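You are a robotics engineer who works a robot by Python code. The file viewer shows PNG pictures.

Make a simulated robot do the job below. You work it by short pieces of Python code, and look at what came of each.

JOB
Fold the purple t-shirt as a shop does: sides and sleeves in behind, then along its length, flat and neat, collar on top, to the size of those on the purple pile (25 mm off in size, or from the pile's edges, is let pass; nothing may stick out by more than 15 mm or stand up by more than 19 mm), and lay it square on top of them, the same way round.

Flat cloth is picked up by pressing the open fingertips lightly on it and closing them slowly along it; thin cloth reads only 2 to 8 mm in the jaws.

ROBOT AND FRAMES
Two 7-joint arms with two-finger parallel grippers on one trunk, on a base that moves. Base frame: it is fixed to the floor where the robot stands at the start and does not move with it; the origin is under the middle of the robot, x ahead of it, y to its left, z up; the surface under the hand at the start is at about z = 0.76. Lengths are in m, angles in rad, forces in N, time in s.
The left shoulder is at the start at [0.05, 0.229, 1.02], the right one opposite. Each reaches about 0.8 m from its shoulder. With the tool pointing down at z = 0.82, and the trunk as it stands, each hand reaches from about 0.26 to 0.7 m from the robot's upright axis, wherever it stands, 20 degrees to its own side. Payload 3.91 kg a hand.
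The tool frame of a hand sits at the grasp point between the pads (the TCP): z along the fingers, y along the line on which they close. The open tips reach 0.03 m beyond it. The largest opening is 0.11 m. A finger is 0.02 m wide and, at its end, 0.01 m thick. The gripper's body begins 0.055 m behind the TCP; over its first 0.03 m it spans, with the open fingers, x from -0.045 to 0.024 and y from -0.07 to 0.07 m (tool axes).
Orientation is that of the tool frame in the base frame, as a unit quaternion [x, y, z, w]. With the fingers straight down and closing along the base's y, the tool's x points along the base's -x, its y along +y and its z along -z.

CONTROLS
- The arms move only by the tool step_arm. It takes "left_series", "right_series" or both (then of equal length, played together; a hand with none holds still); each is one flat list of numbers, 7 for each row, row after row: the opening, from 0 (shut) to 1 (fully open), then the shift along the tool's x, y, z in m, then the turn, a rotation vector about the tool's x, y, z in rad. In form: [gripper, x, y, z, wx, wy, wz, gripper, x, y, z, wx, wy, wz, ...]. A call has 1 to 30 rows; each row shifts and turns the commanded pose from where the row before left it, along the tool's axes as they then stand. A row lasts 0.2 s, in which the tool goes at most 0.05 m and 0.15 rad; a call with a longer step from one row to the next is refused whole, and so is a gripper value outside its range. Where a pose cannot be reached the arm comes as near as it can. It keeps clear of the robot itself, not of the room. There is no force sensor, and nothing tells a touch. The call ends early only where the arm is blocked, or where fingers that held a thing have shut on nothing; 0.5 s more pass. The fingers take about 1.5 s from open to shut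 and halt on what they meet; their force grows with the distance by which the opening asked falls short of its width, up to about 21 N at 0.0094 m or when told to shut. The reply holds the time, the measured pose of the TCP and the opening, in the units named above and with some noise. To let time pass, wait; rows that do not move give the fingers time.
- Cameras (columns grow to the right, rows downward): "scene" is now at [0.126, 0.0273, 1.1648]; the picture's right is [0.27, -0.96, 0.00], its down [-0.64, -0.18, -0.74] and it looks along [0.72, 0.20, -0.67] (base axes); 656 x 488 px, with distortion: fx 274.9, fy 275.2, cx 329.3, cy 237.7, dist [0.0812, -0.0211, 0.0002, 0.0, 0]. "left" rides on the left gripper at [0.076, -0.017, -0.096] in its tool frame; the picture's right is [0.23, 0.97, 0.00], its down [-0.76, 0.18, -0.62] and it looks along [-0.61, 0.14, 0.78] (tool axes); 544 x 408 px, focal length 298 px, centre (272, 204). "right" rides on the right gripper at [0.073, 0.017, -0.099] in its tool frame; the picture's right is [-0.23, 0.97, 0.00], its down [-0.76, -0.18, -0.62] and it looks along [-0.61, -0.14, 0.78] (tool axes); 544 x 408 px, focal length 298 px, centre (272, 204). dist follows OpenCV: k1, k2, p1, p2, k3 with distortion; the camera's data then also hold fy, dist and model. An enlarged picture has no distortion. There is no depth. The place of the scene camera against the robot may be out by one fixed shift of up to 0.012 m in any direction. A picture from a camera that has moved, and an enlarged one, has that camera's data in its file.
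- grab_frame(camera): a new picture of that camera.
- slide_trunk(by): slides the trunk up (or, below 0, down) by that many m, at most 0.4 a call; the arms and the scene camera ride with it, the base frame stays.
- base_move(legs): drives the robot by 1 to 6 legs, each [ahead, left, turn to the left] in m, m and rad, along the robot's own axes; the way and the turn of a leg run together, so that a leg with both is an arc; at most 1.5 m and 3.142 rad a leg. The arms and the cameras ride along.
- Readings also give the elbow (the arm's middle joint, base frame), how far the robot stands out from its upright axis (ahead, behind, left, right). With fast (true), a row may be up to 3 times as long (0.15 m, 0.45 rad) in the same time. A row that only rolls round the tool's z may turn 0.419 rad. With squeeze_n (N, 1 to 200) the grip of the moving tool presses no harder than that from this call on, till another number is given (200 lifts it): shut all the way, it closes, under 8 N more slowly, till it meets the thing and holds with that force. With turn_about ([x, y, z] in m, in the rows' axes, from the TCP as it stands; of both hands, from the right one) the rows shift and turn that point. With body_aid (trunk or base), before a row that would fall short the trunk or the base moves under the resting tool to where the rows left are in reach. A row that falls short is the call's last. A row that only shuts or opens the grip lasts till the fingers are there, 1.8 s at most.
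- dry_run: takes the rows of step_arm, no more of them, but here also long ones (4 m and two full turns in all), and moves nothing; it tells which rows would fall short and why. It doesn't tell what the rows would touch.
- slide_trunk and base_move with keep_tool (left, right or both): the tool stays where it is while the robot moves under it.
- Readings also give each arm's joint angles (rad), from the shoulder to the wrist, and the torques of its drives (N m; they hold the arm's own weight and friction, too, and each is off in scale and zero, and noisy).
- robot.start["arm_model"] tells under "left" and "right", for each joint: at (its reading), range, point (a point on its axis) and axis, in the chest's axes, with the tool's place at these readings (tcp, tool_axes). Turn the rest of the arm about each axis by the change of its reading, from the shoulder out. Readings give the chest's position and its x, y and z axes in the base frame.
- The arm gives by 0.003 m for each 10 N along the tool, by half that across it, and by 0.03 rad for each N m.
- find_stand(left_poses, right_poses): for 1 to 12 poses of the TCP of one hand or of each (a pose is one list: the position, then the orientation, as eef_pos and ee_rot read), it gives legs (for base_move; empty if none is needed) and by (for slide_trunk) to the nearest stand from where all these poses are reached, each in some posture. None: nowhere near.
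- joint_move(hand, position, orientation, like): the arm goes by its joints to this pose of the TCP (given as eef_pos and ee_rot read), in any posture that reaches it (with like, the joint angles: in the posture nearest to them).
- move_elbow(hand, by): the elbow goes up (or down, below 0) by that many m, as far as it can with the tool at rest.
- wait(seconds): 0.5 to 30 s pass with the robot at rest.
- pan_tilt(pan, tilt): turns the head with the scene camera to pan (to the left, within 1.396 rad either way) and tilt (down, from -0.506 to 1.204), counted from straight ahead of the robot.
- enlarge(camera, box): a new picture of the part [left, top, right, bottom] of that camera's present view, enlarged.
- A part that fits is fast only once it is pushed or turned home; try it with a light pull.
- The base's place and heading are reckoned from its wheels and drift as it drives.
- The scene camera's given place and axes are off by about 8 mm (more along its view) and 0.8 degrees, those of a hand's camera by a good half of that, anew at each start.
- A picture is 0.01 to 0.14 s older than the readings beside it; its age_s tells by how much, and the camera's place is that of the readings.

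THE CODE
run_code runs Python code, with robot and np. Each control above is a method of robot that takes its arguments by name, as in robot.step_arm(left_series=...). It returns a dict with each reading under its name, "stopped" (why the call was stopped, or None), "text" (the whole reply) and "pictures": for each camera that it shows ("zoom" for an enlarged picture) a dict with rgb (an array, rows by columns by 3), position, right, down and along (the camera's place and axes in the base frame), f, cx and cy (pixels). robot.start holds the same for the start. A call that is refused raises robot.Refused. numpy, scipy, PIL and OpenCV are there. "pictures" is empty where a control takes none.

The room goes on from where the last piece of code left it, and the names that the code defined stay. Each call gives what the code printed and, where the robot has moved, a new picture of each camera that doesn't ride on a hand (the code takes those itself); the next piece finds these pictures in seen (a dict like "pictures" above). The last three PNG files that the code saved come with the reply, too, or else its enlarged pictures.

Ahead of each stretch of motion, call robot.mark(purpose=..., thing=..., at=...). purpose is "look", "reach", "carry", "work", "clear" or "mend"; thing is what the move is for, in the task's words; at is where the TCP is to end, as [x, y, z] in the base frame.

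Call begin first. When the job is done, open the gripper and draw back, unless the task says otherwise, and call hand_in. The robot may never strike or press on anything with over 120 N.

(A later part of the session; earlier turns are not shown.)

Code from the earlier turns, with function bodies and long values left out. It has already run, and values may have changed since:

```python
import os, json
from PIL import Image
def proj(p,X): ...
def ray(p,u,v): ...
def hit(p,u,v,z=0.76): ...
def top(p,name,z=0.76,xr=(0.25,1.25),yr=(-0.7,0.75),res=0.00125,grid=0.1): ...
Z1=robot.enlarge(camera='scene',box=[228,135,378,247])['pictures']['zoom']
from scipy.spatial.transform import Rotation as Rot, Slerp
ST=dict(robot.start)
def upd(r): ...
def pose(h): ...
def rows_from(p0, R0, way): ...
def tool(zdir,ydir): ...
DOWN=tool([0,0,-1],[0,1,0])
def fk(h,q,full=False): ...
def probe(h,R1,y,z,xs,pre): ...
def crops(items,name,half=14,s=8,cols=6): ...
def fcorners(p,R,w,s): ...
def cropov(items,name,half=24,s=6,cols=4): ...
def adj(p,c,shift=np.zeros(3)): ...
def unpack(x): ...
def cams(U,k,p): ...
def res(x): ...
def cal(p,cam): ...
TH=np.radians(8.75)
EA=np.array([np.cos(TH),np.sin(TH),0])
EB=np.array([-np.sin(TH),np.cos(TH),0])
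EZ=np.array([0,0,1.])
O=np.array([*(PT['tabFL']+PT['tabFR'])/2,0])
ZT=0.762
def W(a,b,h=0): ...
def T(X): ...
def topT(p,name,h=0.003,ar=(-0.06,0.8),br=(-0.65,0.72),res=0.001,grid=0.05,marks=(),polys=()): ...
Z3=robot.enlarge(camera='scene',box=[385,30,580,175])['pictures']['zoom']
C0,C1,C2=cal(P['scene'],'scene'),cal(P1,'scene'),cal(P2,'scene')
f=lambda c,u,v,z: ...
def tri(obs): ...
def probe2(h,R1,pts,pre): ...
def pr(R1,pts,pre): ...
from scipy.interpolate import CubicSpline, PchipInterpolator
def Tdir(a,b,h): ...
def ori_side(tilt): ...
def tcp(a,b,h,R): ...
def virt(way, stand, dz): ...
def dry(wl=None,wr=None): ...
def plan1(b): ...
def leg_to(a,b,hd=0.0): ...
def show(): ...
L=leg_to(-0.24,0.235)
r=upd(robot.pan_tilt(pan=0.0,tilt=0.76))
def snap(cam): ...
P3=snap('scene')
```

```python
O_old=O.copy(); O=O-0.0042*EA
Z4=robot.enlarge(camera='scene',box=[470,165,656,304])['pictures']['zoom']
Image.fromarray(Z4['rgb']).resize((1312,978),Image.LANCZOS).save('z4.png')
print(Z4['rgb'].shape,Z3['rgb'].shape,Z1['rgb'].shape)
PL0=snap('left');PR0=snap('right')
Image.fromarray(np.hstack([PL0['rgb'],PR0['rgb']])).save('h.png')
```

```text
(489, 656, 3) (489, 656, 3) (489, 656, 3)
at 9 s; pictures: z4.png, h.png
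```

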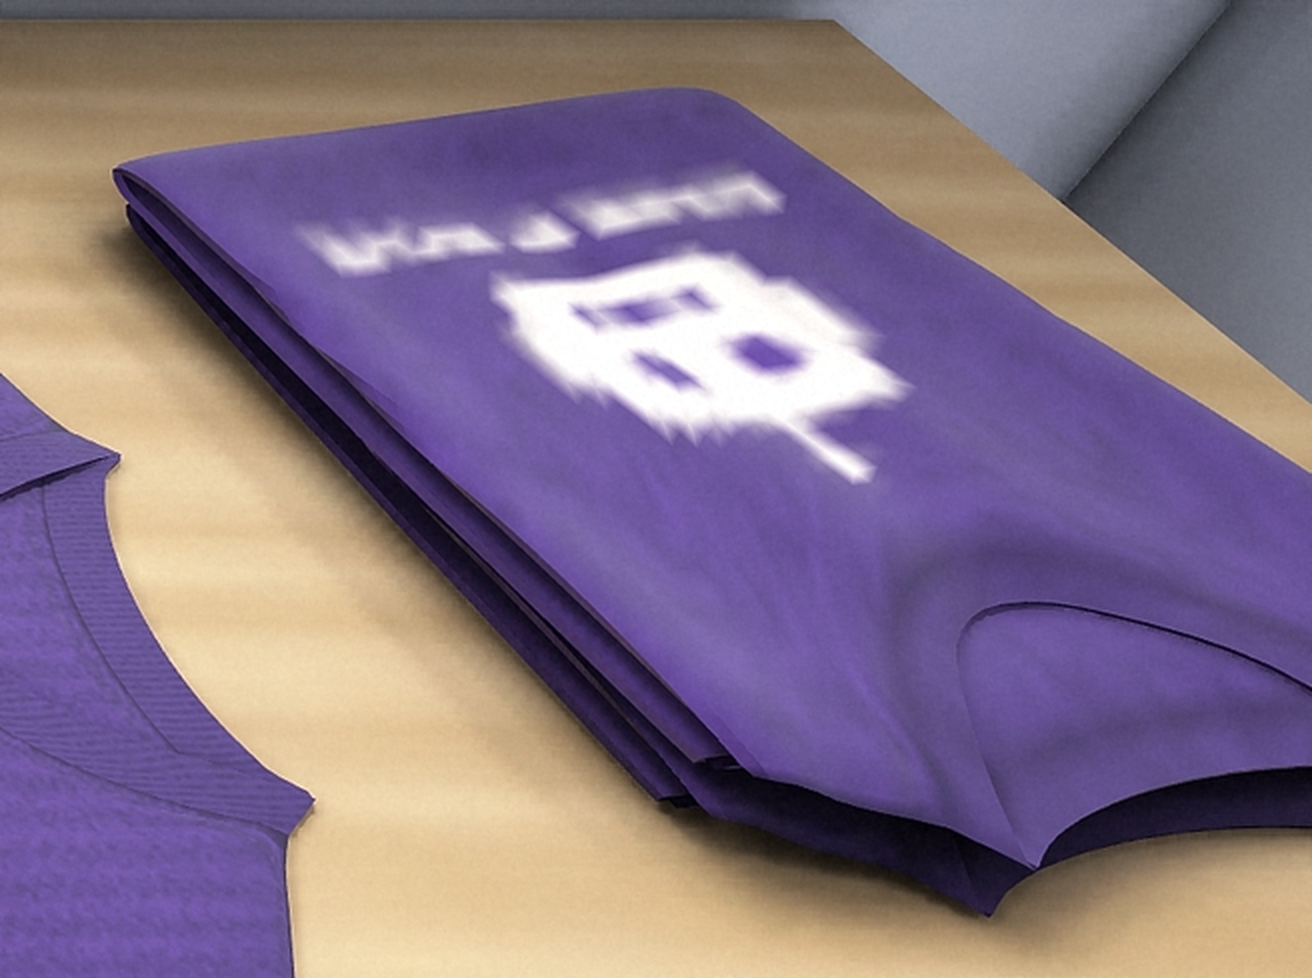

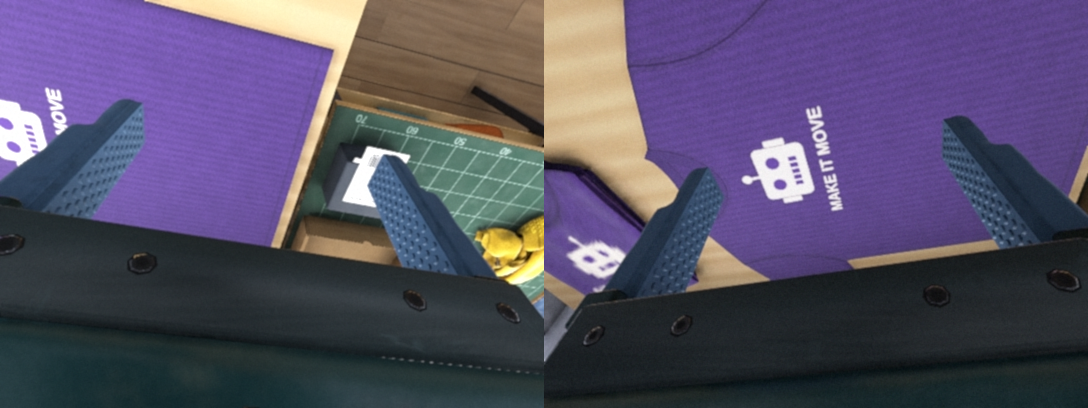

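```python
def sh(c,d):
    c=dict(c); c['position']=c['position']+d; return c
cz1=sh(cal(Z1,'scene'),O-O_old); cz3=sh(cal(Z3,'scene'),O-O_old); cz4=cal(Z4,'scene')
def d2(u,v,sy=2): return ((u+.5)/2-.5,(v+.5)/sy-.5)
sy=976/489
F={'tipL':[(908,669),(792,670),(1035,868)],'tipR':[(1177,499),(1134,578),None],'btipL':[(908,730),(763,729),(990,917)],'btipR':[(1190,562),(1116,647),None],
'shR':[(1194,381),(1205,459),None],'hemL':[(637,693),(527,626),(696,762)],'foldL':[(53,392),(85,243),(113,172)],'eye':[(657,364),(642,328),(768,353)],
'tabBR':[(731,126),(773,114),(834,20)],'colF':[(116,647),(77,479),(121,456)],'colN':[(331,864),(210,704),(314,798)],'foldR':[(607,186),(640,143),(705,89)]}
for n,o in F.items():
    ob=[(c,np.array(d2(*q,s_))) for c,q,s_ in zip((cz1,cz3,cz4),o,(sy,sy,2)) if q]
    X,e=tri(ob); print(n,T(X).round(4),np.abs(e).max())
# dark box top
X,e=tri([(sh(C0,O-O_old),np.array((179.,163))),(cal(P3,'scene'),np.array((154.,237)))]); print('box',T(X),e)
```

```text
tipL [ 0.2424 -0.3161  0.0207] 1.0
tipR [ 0.2692 -0.4517  0.0259] 0.6
btipL [ 0.2388 -0.3135  0.0016] 1.4
btipR [ 0.2543 -0.4455  0.01  ] 0.4
shR [ 0.3148 -0.5003  0.0399] 1.2
hemL [ 0.2798 -0.242   0.0213] 1.0
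foldL [ 0.5749 -0.1776  0.0298] 0.5
eye [ 0.456  -0.3639  0.0335] 1.0
tabBR [ 7.451e-01 -5.919e-01 -5.000e-04] 1.0
colF [ 0.436  -0.1381  0.0014] 0.8
colN [ 0.2811 -0.138   0.0017] 0.9
foldR [ 0.6417 -0.4563  0.0276] 2.2
box [0.3680294  0.64278913 0.0394488 ] [array([-0.5, -0. ]), array([ 0.6, -0.1])]
at 9 s; pictures: none, as the robot has not moved
```

```python
CMD={h:(1.0,*pose(h)) for h in('left','right')}
def tipT(h,cmd=True):
    p,R=(CMD[h][1:] if cmd else pose(h)); return T(p+R.apply([0,0,0.03]))
def ease(n,ramp=0.2):
    t=(np.arange(n)+0.5)/n; v=np.minimum(1,np.minimum(t,1-t)/ramp+0.15); s=np.cumsum(v); return s/s[-1]
def path(h,keys,n,ts=None,ramp=0.2,start=None):
    # keys: (opening in m, fingertip place in table axes, Rot)
    g0,p0,R0=start or CMD[h]
    G=[g0*0.11]+[k[0] for k in keys]; X=np.array([T(p0+R0.apply([0,0,0.03]))]+[k[1] for k in keys],float); Rs=[R0]+[k[2] for k in keys]
    if ts is None:
        d=np.linalg.norm(np.diff(X,axis=0),axis=1)+0.1*np.array([(a.inv()*b).magnitude() for a,b in zip(Rs,Rs[1:])])+1e-6
        ts=np.r_[0,np.cumsum(d)]/d.sum()
    else: ts=np.r_[0,ts]
    s=np.clip(ease(n,ramp),0,1); Xi=PchipInterpolator(ts,X)(s) if len(ts)>2 else X[0]+s[:,None]*(X[1]-X[0])
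    Ri=Slerp(ts,Rot.concatenate(Rs))(s); Gi=np.interp(s,ts,G)
    return [(float(np.clip(Gi[i]/0.11,0,1)),tcp(*Xi[i],Ri[i]),Ri[i]) for i in range(n)]
def series(wl,wr):
    kw={}
    if wl: kw['left_series']=rows_from(*CMD['left'][1:],wl)
    if wr: kw['right_series']=rows_from(*CMD['right'][1:],wr)
    return kw
def check(wl=None,wr=None):
    kw=series(wl,wr)
    for k,v in kw.items():
        a=np.array(v).reshape(-1,7); print(k,len(a),'max step',np.linalg.norm(a[:,1:4],axis=1).max().round(4),np.linalg.norm(a[:,4:],axis=1).max().round(3))
    t=robot.dry_run(**kw)['text']; print(t); return 'short' not in t
LAST={}
def go(wl=None,wr=None,**k):
    r=upd(robot.step_arm(**series(wl,wr),**k)); LAST.clear(); LAST.update(r)
    if r['stopped']: print('STOPPED',r['stopped']); print(r['text'])
    for h,w in(('left',wl),('right',wr)):
        if w: CMD[h]=w[-1] if not r['stopped'] else (w[-1][0],*pose(h))
    return r
def state():
    for h in('left','right'):
        print(h,'cmd',tipT(h).round(4),'meas',tipT(h,False).round(4),'dR',(CMD[h][2].inv()*pose(h)[1]).as_rotvec().round(3),'w',ST[h+'_gripper_width'],'q',ST[h+'_joint angles'],'tau',ST[h+'_joint torques'])
def hands(name='h.png',s=1.25):
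    global HL,HR
    HL=snap('left');HR=snap('right')
    im=np.hstack([HL['rgb'],HR['rgb']]); Image.fromarray(im).resize((int(im.shape[1]*s),int(im.shape[0]*s)),Image.LANCZOS).save(name)
R0=ori_side(0)
wl=path('left',[(0.05,(0.211,0.548,0.03),R0)],16)
wr=path('right',[(0.05,(0.211,-0.078,0.03),R0)],16)
if check(wl,wr):
    robot.mark(purpose="reach",thing="purple t-shirt, near side at hem and shoulder",at=wr[-1][1].round(3).tolist())
    go(wl,wr); state(); hands(); print(LAST['pictures'].keys())
```

```text
left_series 16 max step 0.0255 0.115
right_series 16 max step 0.0283 0.115
every row is in reach
left cmd [0.211 0.548 0.03 ] meas [0.2116 0.5472 0.0304] dR [-0.004 -0.007 -0.   ] w 0.0512 q [1.696, 0.99, -2.098, 1.735, 1.576, -1.136, -0.848] tau [11.06, -0.39, 6.46, 0.34, 0.02, 0.02, 0.0]
right cmd [ 0.211 -0.078  0.03 ] meas [ 0.211  -0.0778  0.0307] dR [ 0.002 -0.004 -0.003] w 0.0512 q [1.728, 0.984, -2.142, 1.737, -1.555, 1.127, -0.846] tau [13.19, -1.22, 5.31, -0.24, 0.1, -0.06, -0.03]
dict_keys([])
at 13 s; pictures: scene, h.png
```

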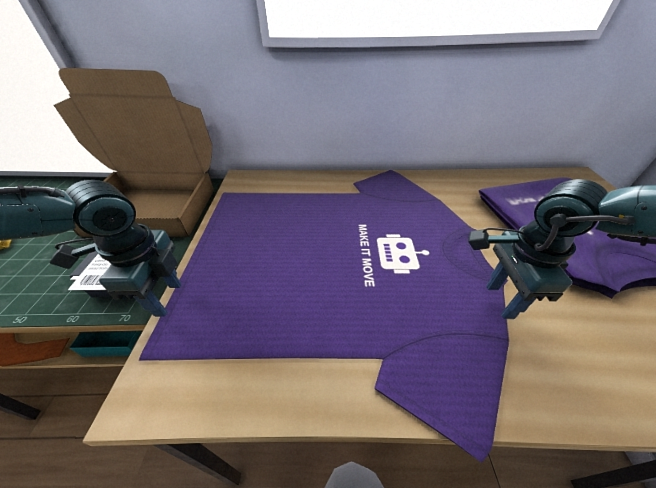

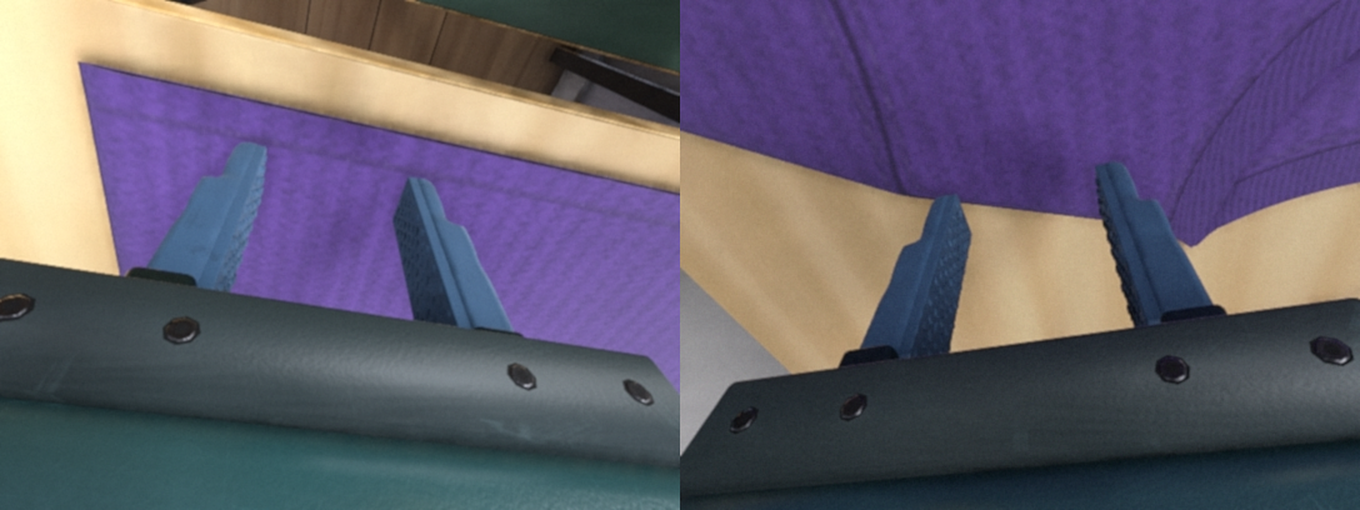

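```python
def foot(h,w,at=None):
    g,p,R=at or CMD[h]; out=[]
    for s in(1,-1): out.append([T(p+R.apply([x,s*(w/2+y),0.03])) for x,y in[(0.01,0),(0.01,0.01),(-0.01,0.01),(-0.01,0)]])
    return out
topT(cal(HL,'left'),'a.png',h=0.002,ar=(0.08,0.33),br=(0.44,0.64),res=0.0004,grid=0.02,polys=foot('left',0.05))
topT(cal(HR,'right'),'b.png',h=0.002,ar=(0.08,0.33),br=(-0.18,0.02),res=0.0004,grid=0.02,polys=foot('right',0.05))
Image.fromarray(np.hstack([np.array(Image.open('a.png')),np.array(Image.open('b.png'))])).save('ab.png'); os.remove('a.png'); os.remove('b.png')
for nm,p,c,uv in [('hemN',HL,'left',(63.3,49.3)),('colN',HR,'right',(411.5,196.5)),('shN',HR,'right',(181,155))]:
    for hh in (-0.002,0.002,0.006): print(nm,hh,T(hit(cal(p,c),*uv,ZT+hh)).round(4))
for h,p in(('left',HL),('right',HR)):
    for s in(1,-1): print(h,proj(cal(p,h),fcorners(*pose(h),0.0512,s)[0]).round(1)*1.25)
```

```text
hemN -0.002 [ 0.1089  0.5596 -0.002 ]
hemN 0.002 [0.1111 0.561  0.002 ]
hemN 0.006 [0.1134 0.5623 0.006 ]
colN -0.002 [ 0.2874 -0.1417 -0.002 ]
colN 0.002 [ 0.2858 -0.1383  0.002 ]
colN 0.006 [ 0.2843 -0.1348  0.006 ]
shN -0.002 [ 0.1501 -0.0794 -0.002 ]
shN 0.002 [ 0.152  -0.0775  0.002 ]
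shN 0.006 [ 0.1539 -0.0756  0.006 ]
left [404.375 174.   ]
left [267.   144.25]
right [412.5  165.25]
right [278.375 192.75 ]
at 13 s; pictures: ab.png
```

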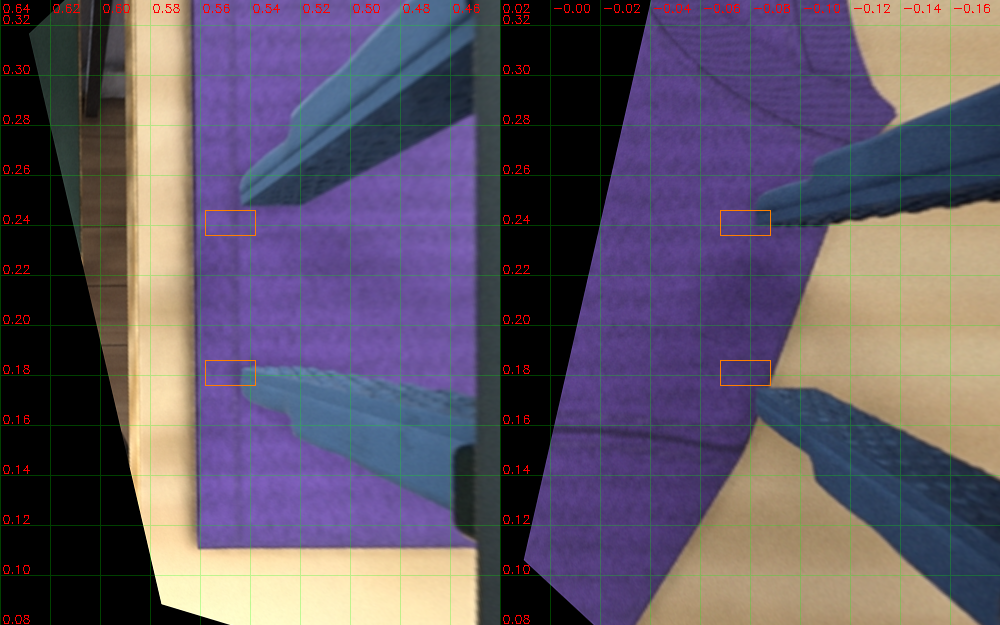

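```python
def jac(h):
    p,Q,pts,axs=fk(h,ST[h+'_joint angles'],True)
    return np.array([np.cross(axs[i],p-pts[i]) for i in range(7)]).T
TAU0={h:np.array(ST[h+'_joint torques']) for h in('left','right')}
wl=path('left',[(0.05,(0.213,0.543,0.012),R0),(0.05,(0.213,0.543,0.0),R0)],6,ts=[0.45,1])
wr=path('right',[(0.05,(0.214,-0.077,0.012),R0),(0.05,(0.214,-0.077,0.0),R0)],6,ts=[0.45,1])
go(wl,wr); state()
for h in('left','right'): print(h,jac(h)[2].round(3),(np.array(ST[h+'_joint torques'])-TAU0[h]).round(2))
hands()
```

```text
left cmd [0.213 0.543 0.   ] meas [0.2135 0.5419 0.0027] dR [-0.002 -0.006 -0.   ] w 0.0484 q [1.625, 0.948, -2.1, 1.691, 1.548, -1.082, -0.834] tau [9.82, -0.21, 4.55, -0.02, 0.07, 0.23, -0.04]
right cmd [ 0.214 -0.077  0.   ] meas [ 0.2145 -0.0767  0.0026] dR [-0.003 -0.003 -0.003] w 0.048 q [1.658, 0.951, -2.145, 1.688, -1.581, 1.065, -0.845] tau [11.86, -0.13, 4.23, 0.16, 0.12, -0.04, -0.02]
left [ 0.404 -0.004  0.284 -0.002  0.001  0.001  0.   ] [-1.24  0.18 -1.91 -0.36  0.05  0.21 -0.04]
right [ 0.404 -0.007  0.28  -0.008 -0.001 -0.     0.   ] [-1.33  1.09 -1.08  0.4   0.02  0.02  0.01]
at 15 s; pictures: scene, h.png
```

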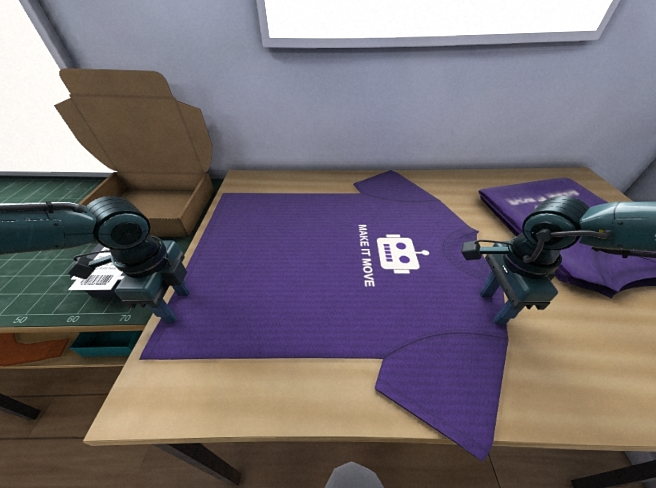

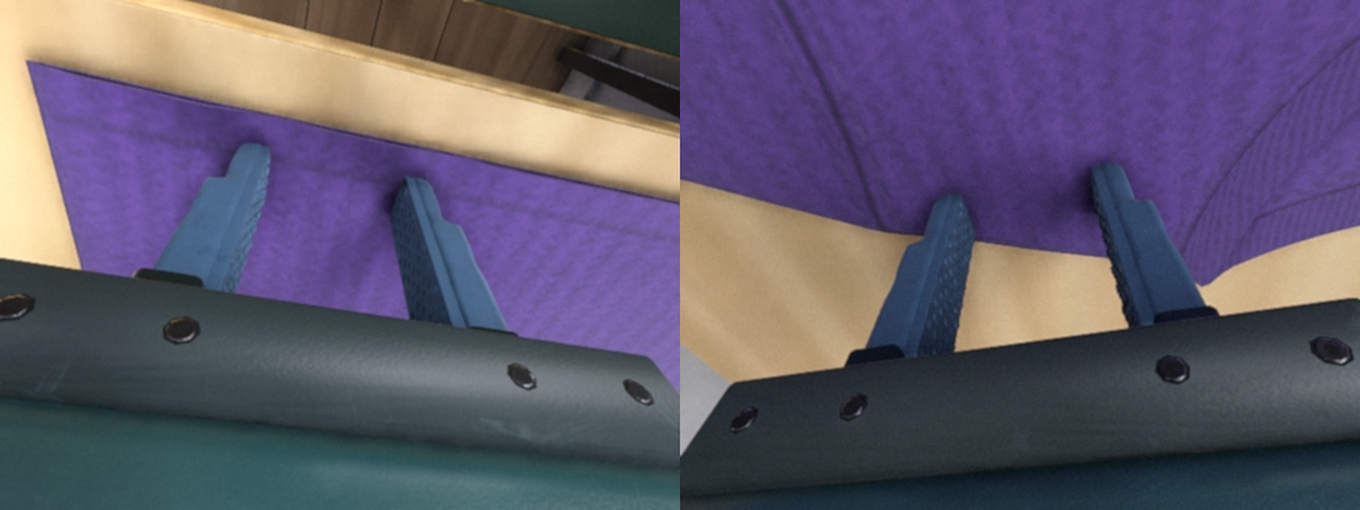

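```python
def grip(h,ws): 
    g,p,R=CMD[h]; return [(float(w/0.11),p,R) for w in ws]
ws=[0.044,0.039,0.034,0.029,0.024,0.019,0.014,0.008,0.0,0.0]
robot.mark(purpose="reach",thing="purple t-shirt, pinch near fold line",at=CMD['right'][1].round(3).tolist())
go(grip('left',ws),grip('right',ws)); state(); hands()
```

```text
left cmd [0.213 0.543 0.   ] meas [0.2131 0.5412 0.0029] dR [-0.007 -0.002  0.004] w 0.0037 q [1.625, 0.949, -2.096, 1.698, 1.538, -1.084, -0.829] tau [9.57, 0.79, 4.3, -0.4, -0.19, 0.09, -0.03]
right cmd [ 0.214 -0.077  0.   ] meas [ 0.2145 -0.0762  0.0028] dR [-0.003  0.003  0.003] w 0.0053 q [1.656, 0.953, -2.142, 1.688, -1.58, 1.065, -0.845] tau [11.41, -0.31, 3.75, -0.32, 0.02, 0.19, 0.01]
at 23 s; pictures: scene, h.png
```

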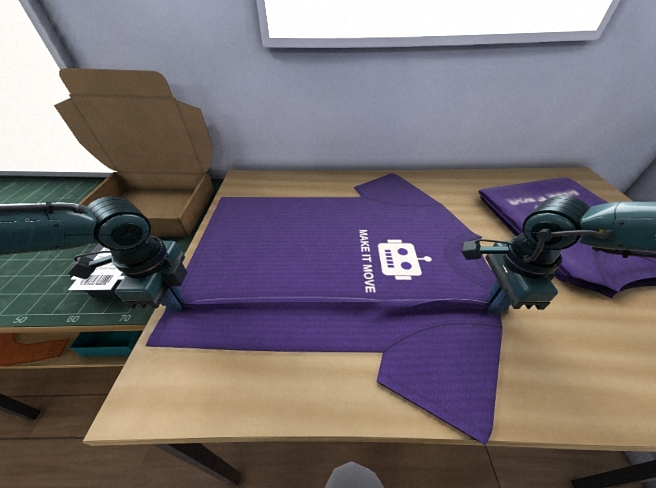

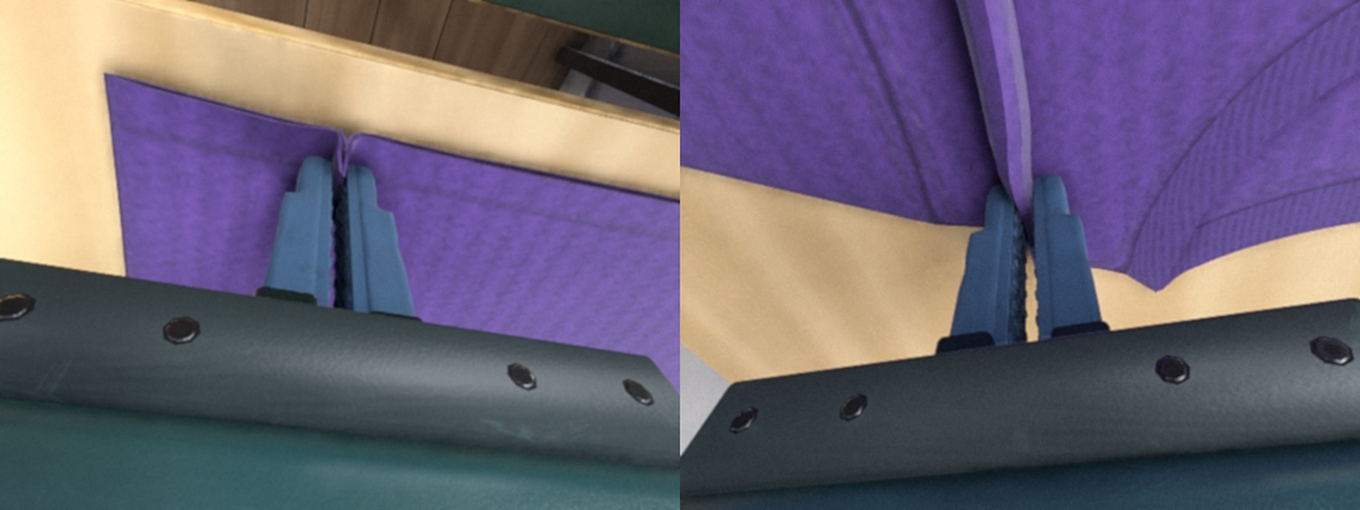

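```python
def zoom(cam,box,name,s=1.5):
    z=robot.enlarge(camera=cam,box=box)['pictures']['zoom']; im=z['rgb']
    Image.fromarray(im).resize((int(im.shape[1]*s),int(im.shape[0]*s)),Image.LANCZOS).save(name); return z
zoom('left',[225,85,325,160],'z1.png')
zoom('scene',[130,230,530,450],'z2.png',2)
```

```text
at 23 s; pictures: z1.png, z2.png
```

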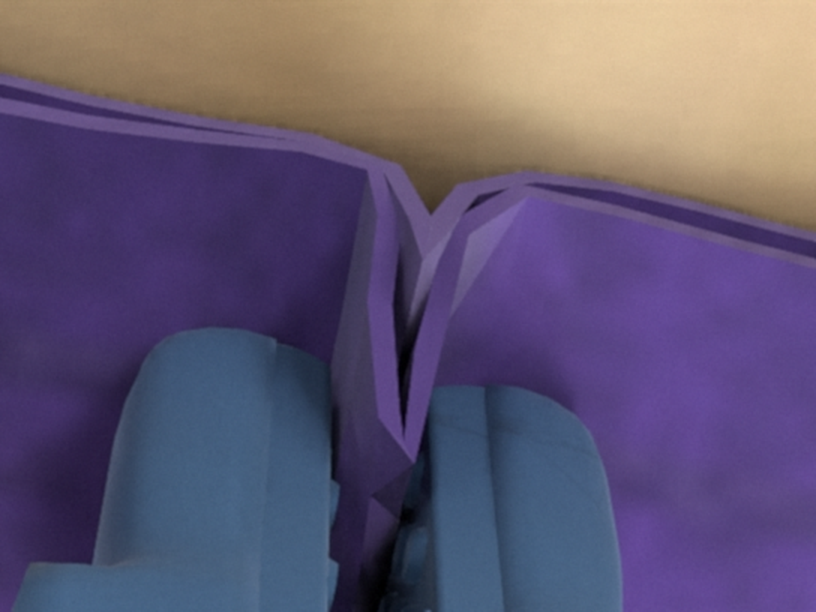

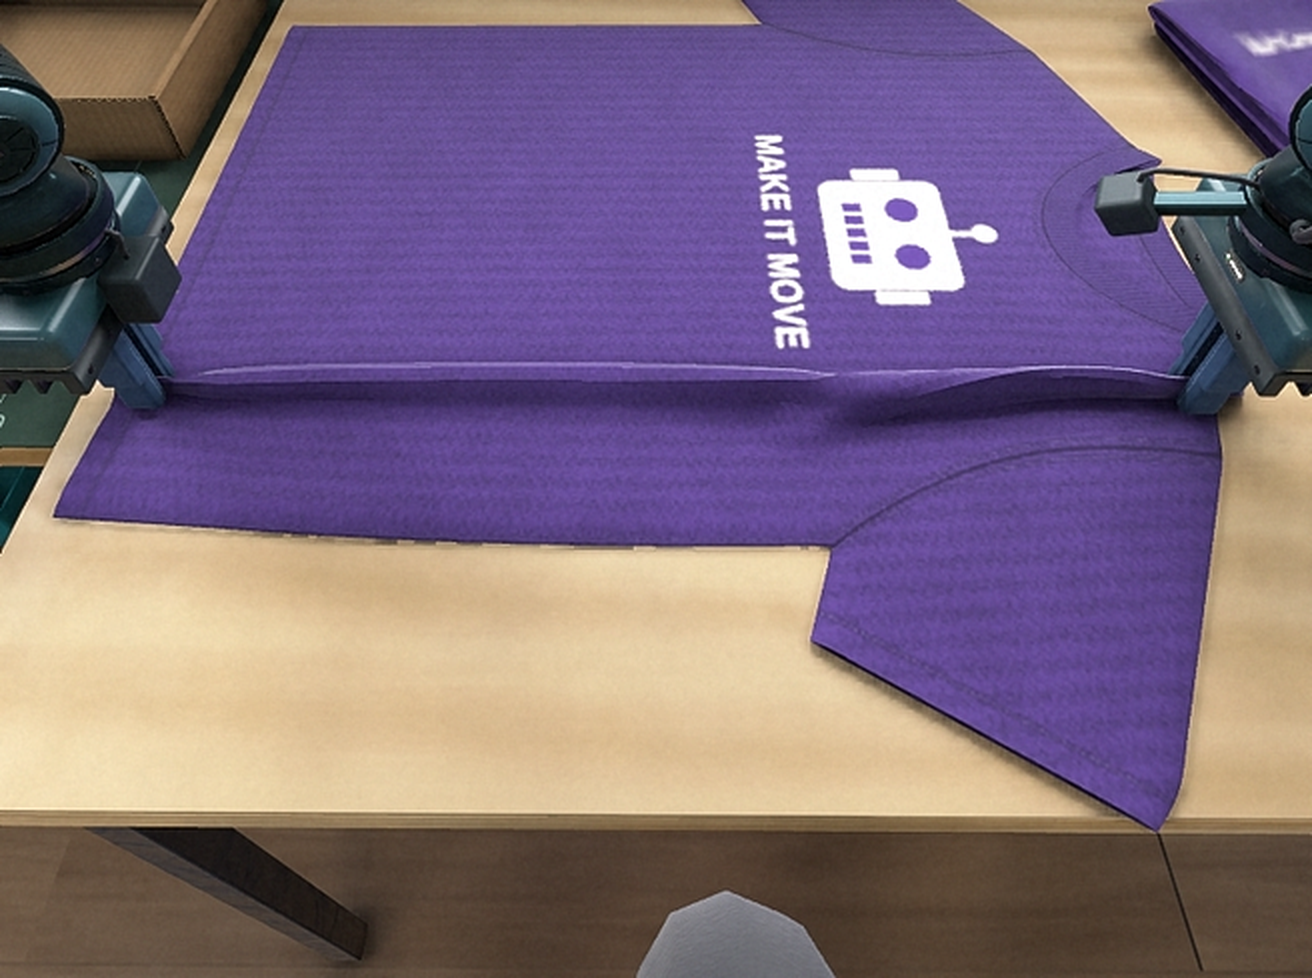

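```python
robot.mark(purpose="work",thing="purple t-shirt, fold near side and sleeve in behind",at=tcp(0.075,-0.078,0.02,R0).round(3).tolist())
wl=path('left',[(0,(0.218,0.544,0.025),R0),(0,(0.25,0.545,0.085),R0)],7)
wr=path('right',[(0,(0.219,-0.078,0.025),R0),(0,(0.25,-0.079,0.085),R0)],7)
go(wl,wr); state(); hands(); zoom('left',[130,30,430,255],'z1.png');
```

```text
left cmd [0.25  0.545 0.085] meas [0.2503 0.5439 0.0858] dR [-0.004 -0.005 -0.   ] w 0.0037 q [1.789, 0.922, -2.044, 1.616, 1.695, -1.265, -0.929] tau [12.67, -0.67, 6.3, -0.82, -0.04, -0.13, -0.04]
right cmd [ 0.25  -0.079  0.085] meas [ 0.2492 -0.0789  0.0854] dR [0.001 0.002 0.003] w 0.0053 q [1.813, 0.93, -2.079, 1.614, -1.431, 1.257, -0.942] tau [14.15, -0.73, 5.77, -1.05, -0.09, 0.06, 0.02]
at 26 s; pictures: scene, h.png, z1.png
```

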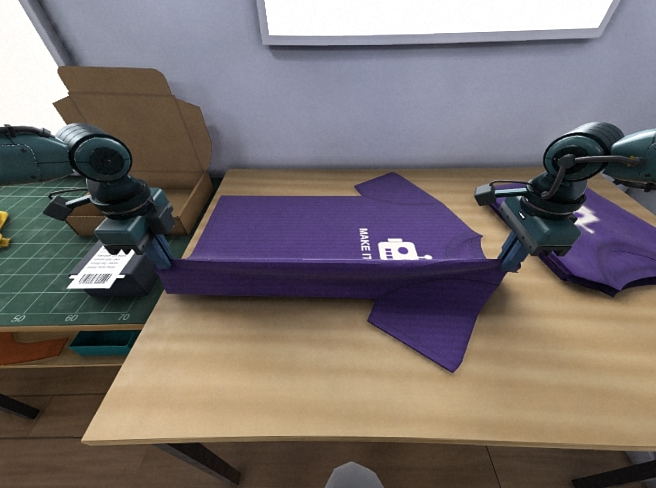

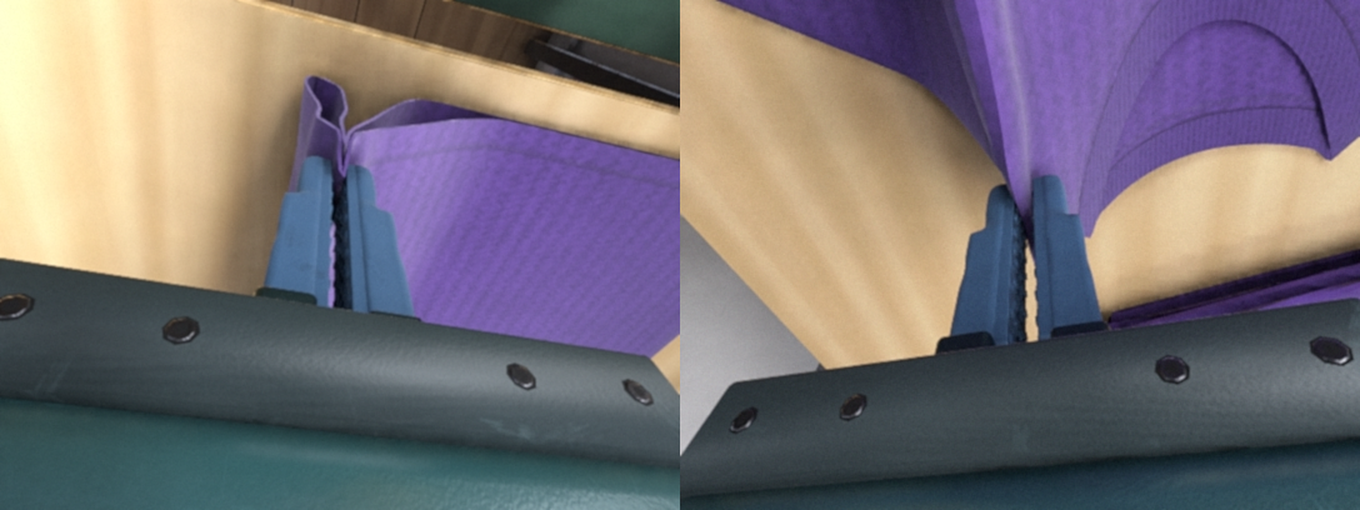

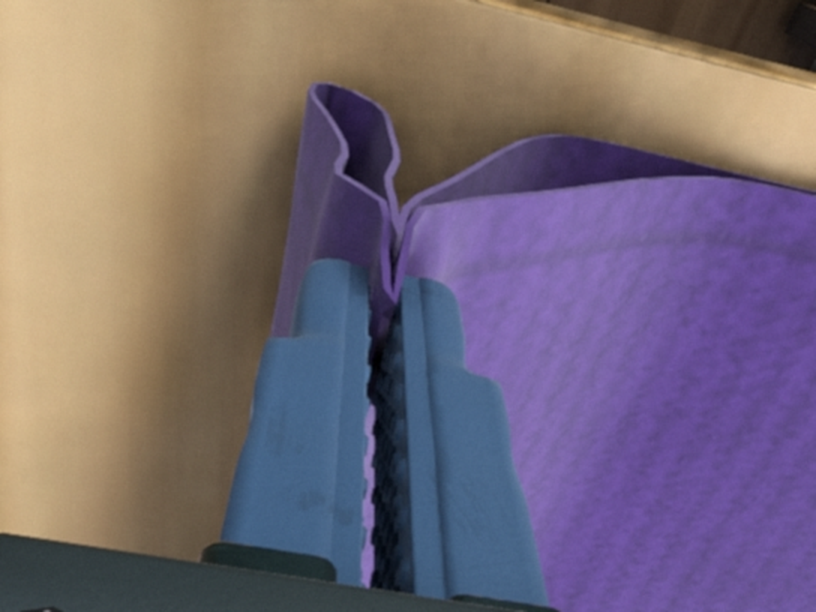

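```python
wl=path('left',[(0,(0.385,0.545,0.255),R0)],12)
wr=path('right',[(0,(0.385,-0.079,0.255),R0)],12)
if check(wl,wr):
    go(wl,wr); state(); hands(); zoom('scene',[130,40,530,340],'z2.png',2);
```

```text
left_series 12 max step 0.0211 0.0
right_series 12 max step 0.0211 0.0
every row is in reach
left cmd [0.385 0.545 0.255] meas [0.3844 0.5448 0.2557] dR [-0.005 -0.003  0.005] w 0.0037 q [1.864, 0.438, -1.866, 0.642, 1.864, -1.679, -1.396] tau [16.89, 0.51, 3.83, -1.85, -0.19, -0.09, -0.07]
right cmd [ 0.385 -0.079  0.255] meas [ 0.3834 -0.0792  0.2551] dR [ 0.    -0.003  0.004] w 0.0053 q [1.878, 0.45, -1.908, 0.651, -1.25, 1.67, -1.395] tau [18.73, -0.13, 3.41, -2.02, -0.18, 0.01, 0.07]
at 30 s; pictures: scene, h.png, z2.png
```

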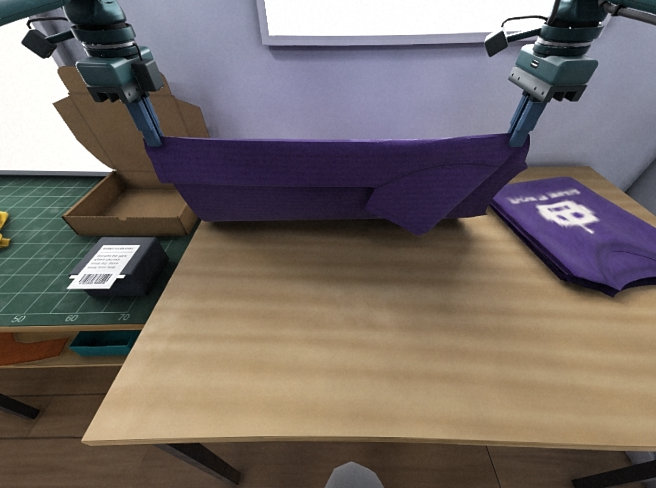

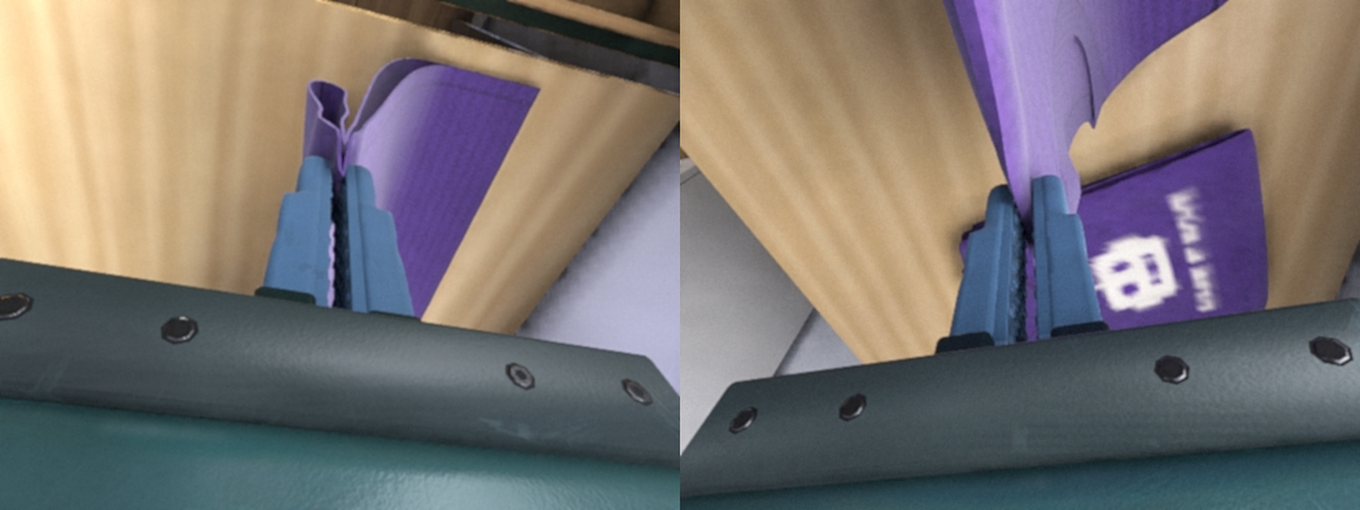

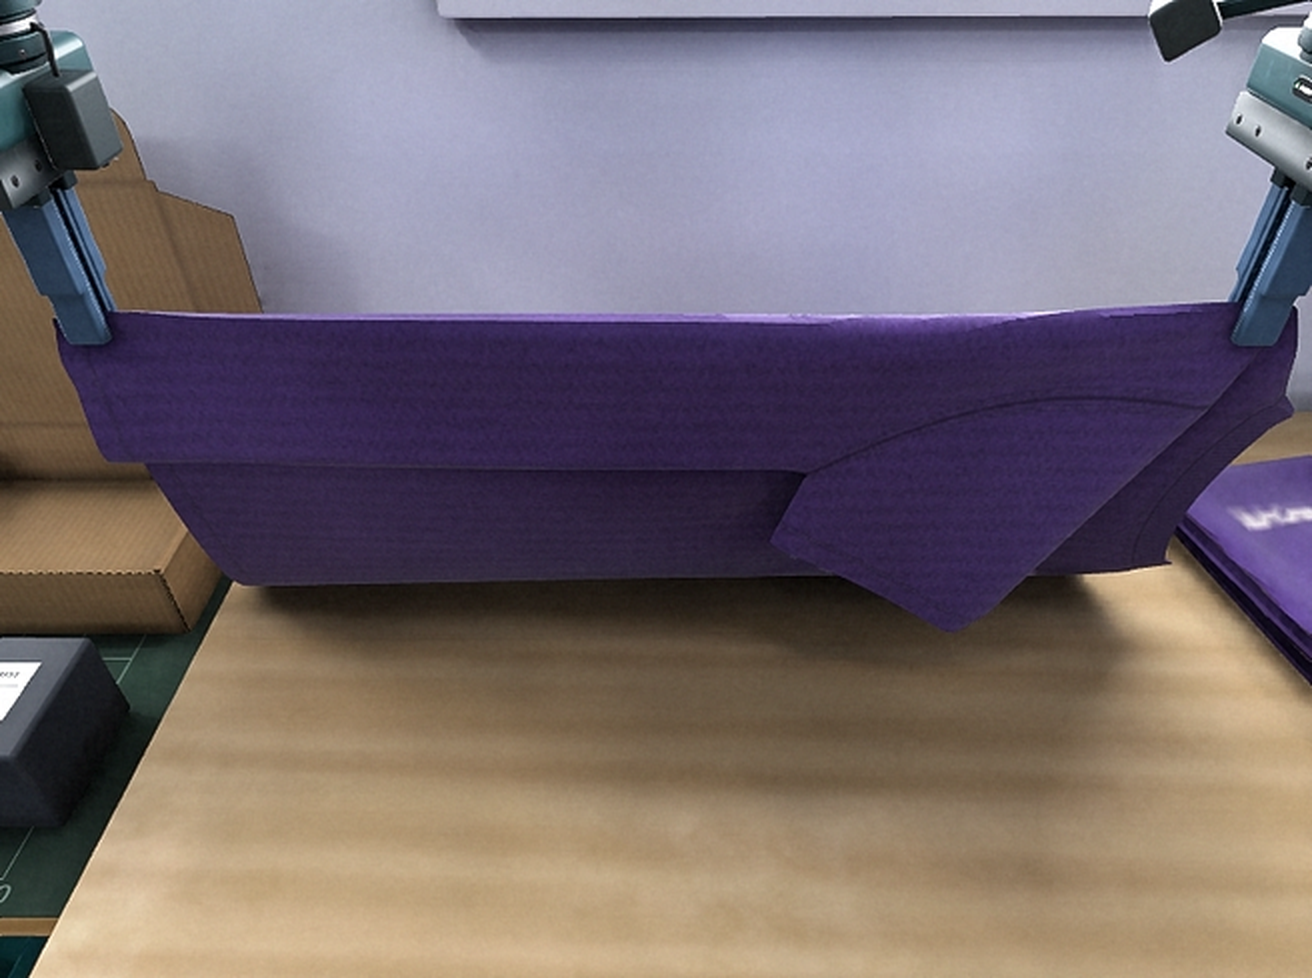

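```python
def lay(b): return [(0,(0.30,b,0.205),ori_side(0.08)),(0,(0.17,b,0.10),ori_side(0.28)),(0,(0.078,b,0.016),ori_side(0.45))]
wl=path('left',lay(0.545),22); wr=path('right',lay(-0.079),22)
if check(wl,wr):
    go(wl,wr); state(); hands(); P4=snap('scene'); topT(cal(P4,'scene'),'t0.png',ar=(-0.05,0.7),br=(-0.25,0.65),res=0.0008)
```

```text
left_series 22 max step 0.0218 0.028
right_series 22 max step 0.0218 0.028
every row is in reach
left cmd [0.078 0.545 0.016] meas [0.078  0.5452 0.0159] dR [ 0.001 -0.003 -0.   ] w 0.0037 q [1.578, 1.529, -2.281, 2.47, 0.511, -0.979, -0.274] tau [4.06, 0.52, 4.29, 2.54, -0.16, 0.01, -0.08]
right cmd [ 0.078 -0.079  0.016] meas [ 0.0768 -0.0783  0.0159] dR [-0.002  0.003 -0.001] w 0.005 q [1.611, 1.562, -2.318, 2.47, -2.632, 0.965, -0.298] tau [6.08, -0.74, 3.65, 2.39, -0.2, -0.15, -0.04]
at 35 s; pictures: scene, h.png, t0.png
```

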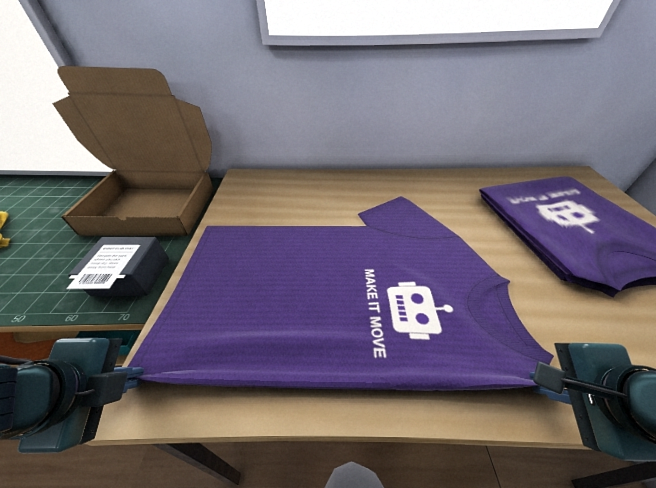

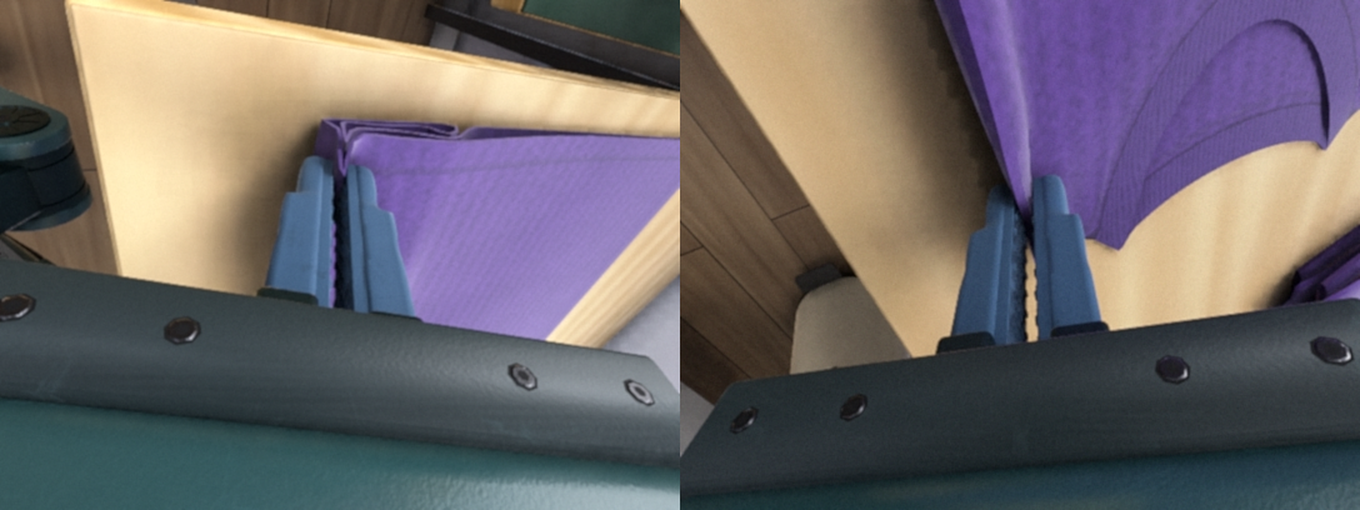

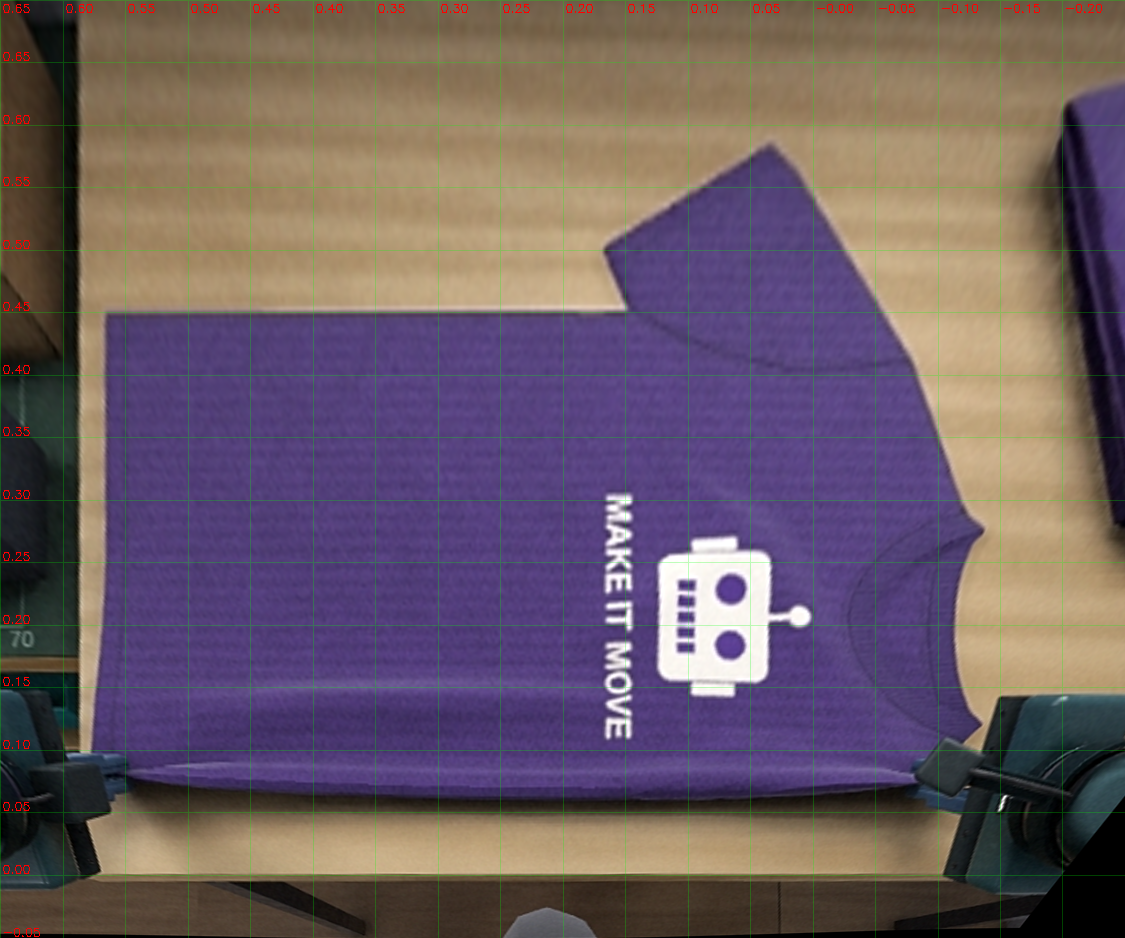

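```python
def rel(b): return [(0.022,(0.076,b,0.017),ori_side(0.44)),(0.045,(0.070,b,0.024),ori_side(0.36)),(0.052,(0.066,b,0.052),ori_side(0.19)),(0.052,(0.19,b,0.075),ori_side(0.04)),(0.052,(0.347,b,0.032),R0)]
ts=[0.12,0.26,0.42,0.68,1]
wl=path('left',rel(0.544),22,ts=ts,ramp=0.12); wr=path('right',rel(-0.078),22,ts=ts,ramp=0.12)
if check(wl,wr):
    robot.mark(purpose="clear",thing="purple t-shirt, near fold",at=wr[8][1].round(3).tolist())
    robot.mark(purpose="reach",thing="purple t-shirt, let go of near fold and reach far side at hem and shoulder",at=wr[-1][1].round(3).tolist())
    go(wl,wr); state(); hands(); P4=snap('scene'); topT(cal(P4,'scene'),'t0.png',ar=(-0.05,0.7),br=(-0.25,0.65),res=0.0008)
```

```text
left_series 22 max step 0.0322 0.053
right_series 22 max step 0.0322 0.053
every row is in reach
left cmd [0.347 0.544 0.032] meas [0.3462 0.5439 0.0317] dR [-0.001 -0.002 -0.   ] w 0.0524 q [1.501, 0.627, -1.836, 1.012, 1.689, -1.281, -1.197] tau [16.39, 1.69, 5.16, -0.33, -0.02, 0.07, 0.01]
right cmd [ 0.347 -0.078  0.032] meas [ 0.3461 -0.0773  0.0316] dR [0.001 0.004 0.003] w 0.0515 q [1.497, 0.641, -1.827, 1.012, -1.454, 1.285, -1.204] tau [17.41, 0.66, 4.47, -0.77, -0.04, -0.21, 0.07]
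at 40 s; pictures: scene, h.png, t0.png
```

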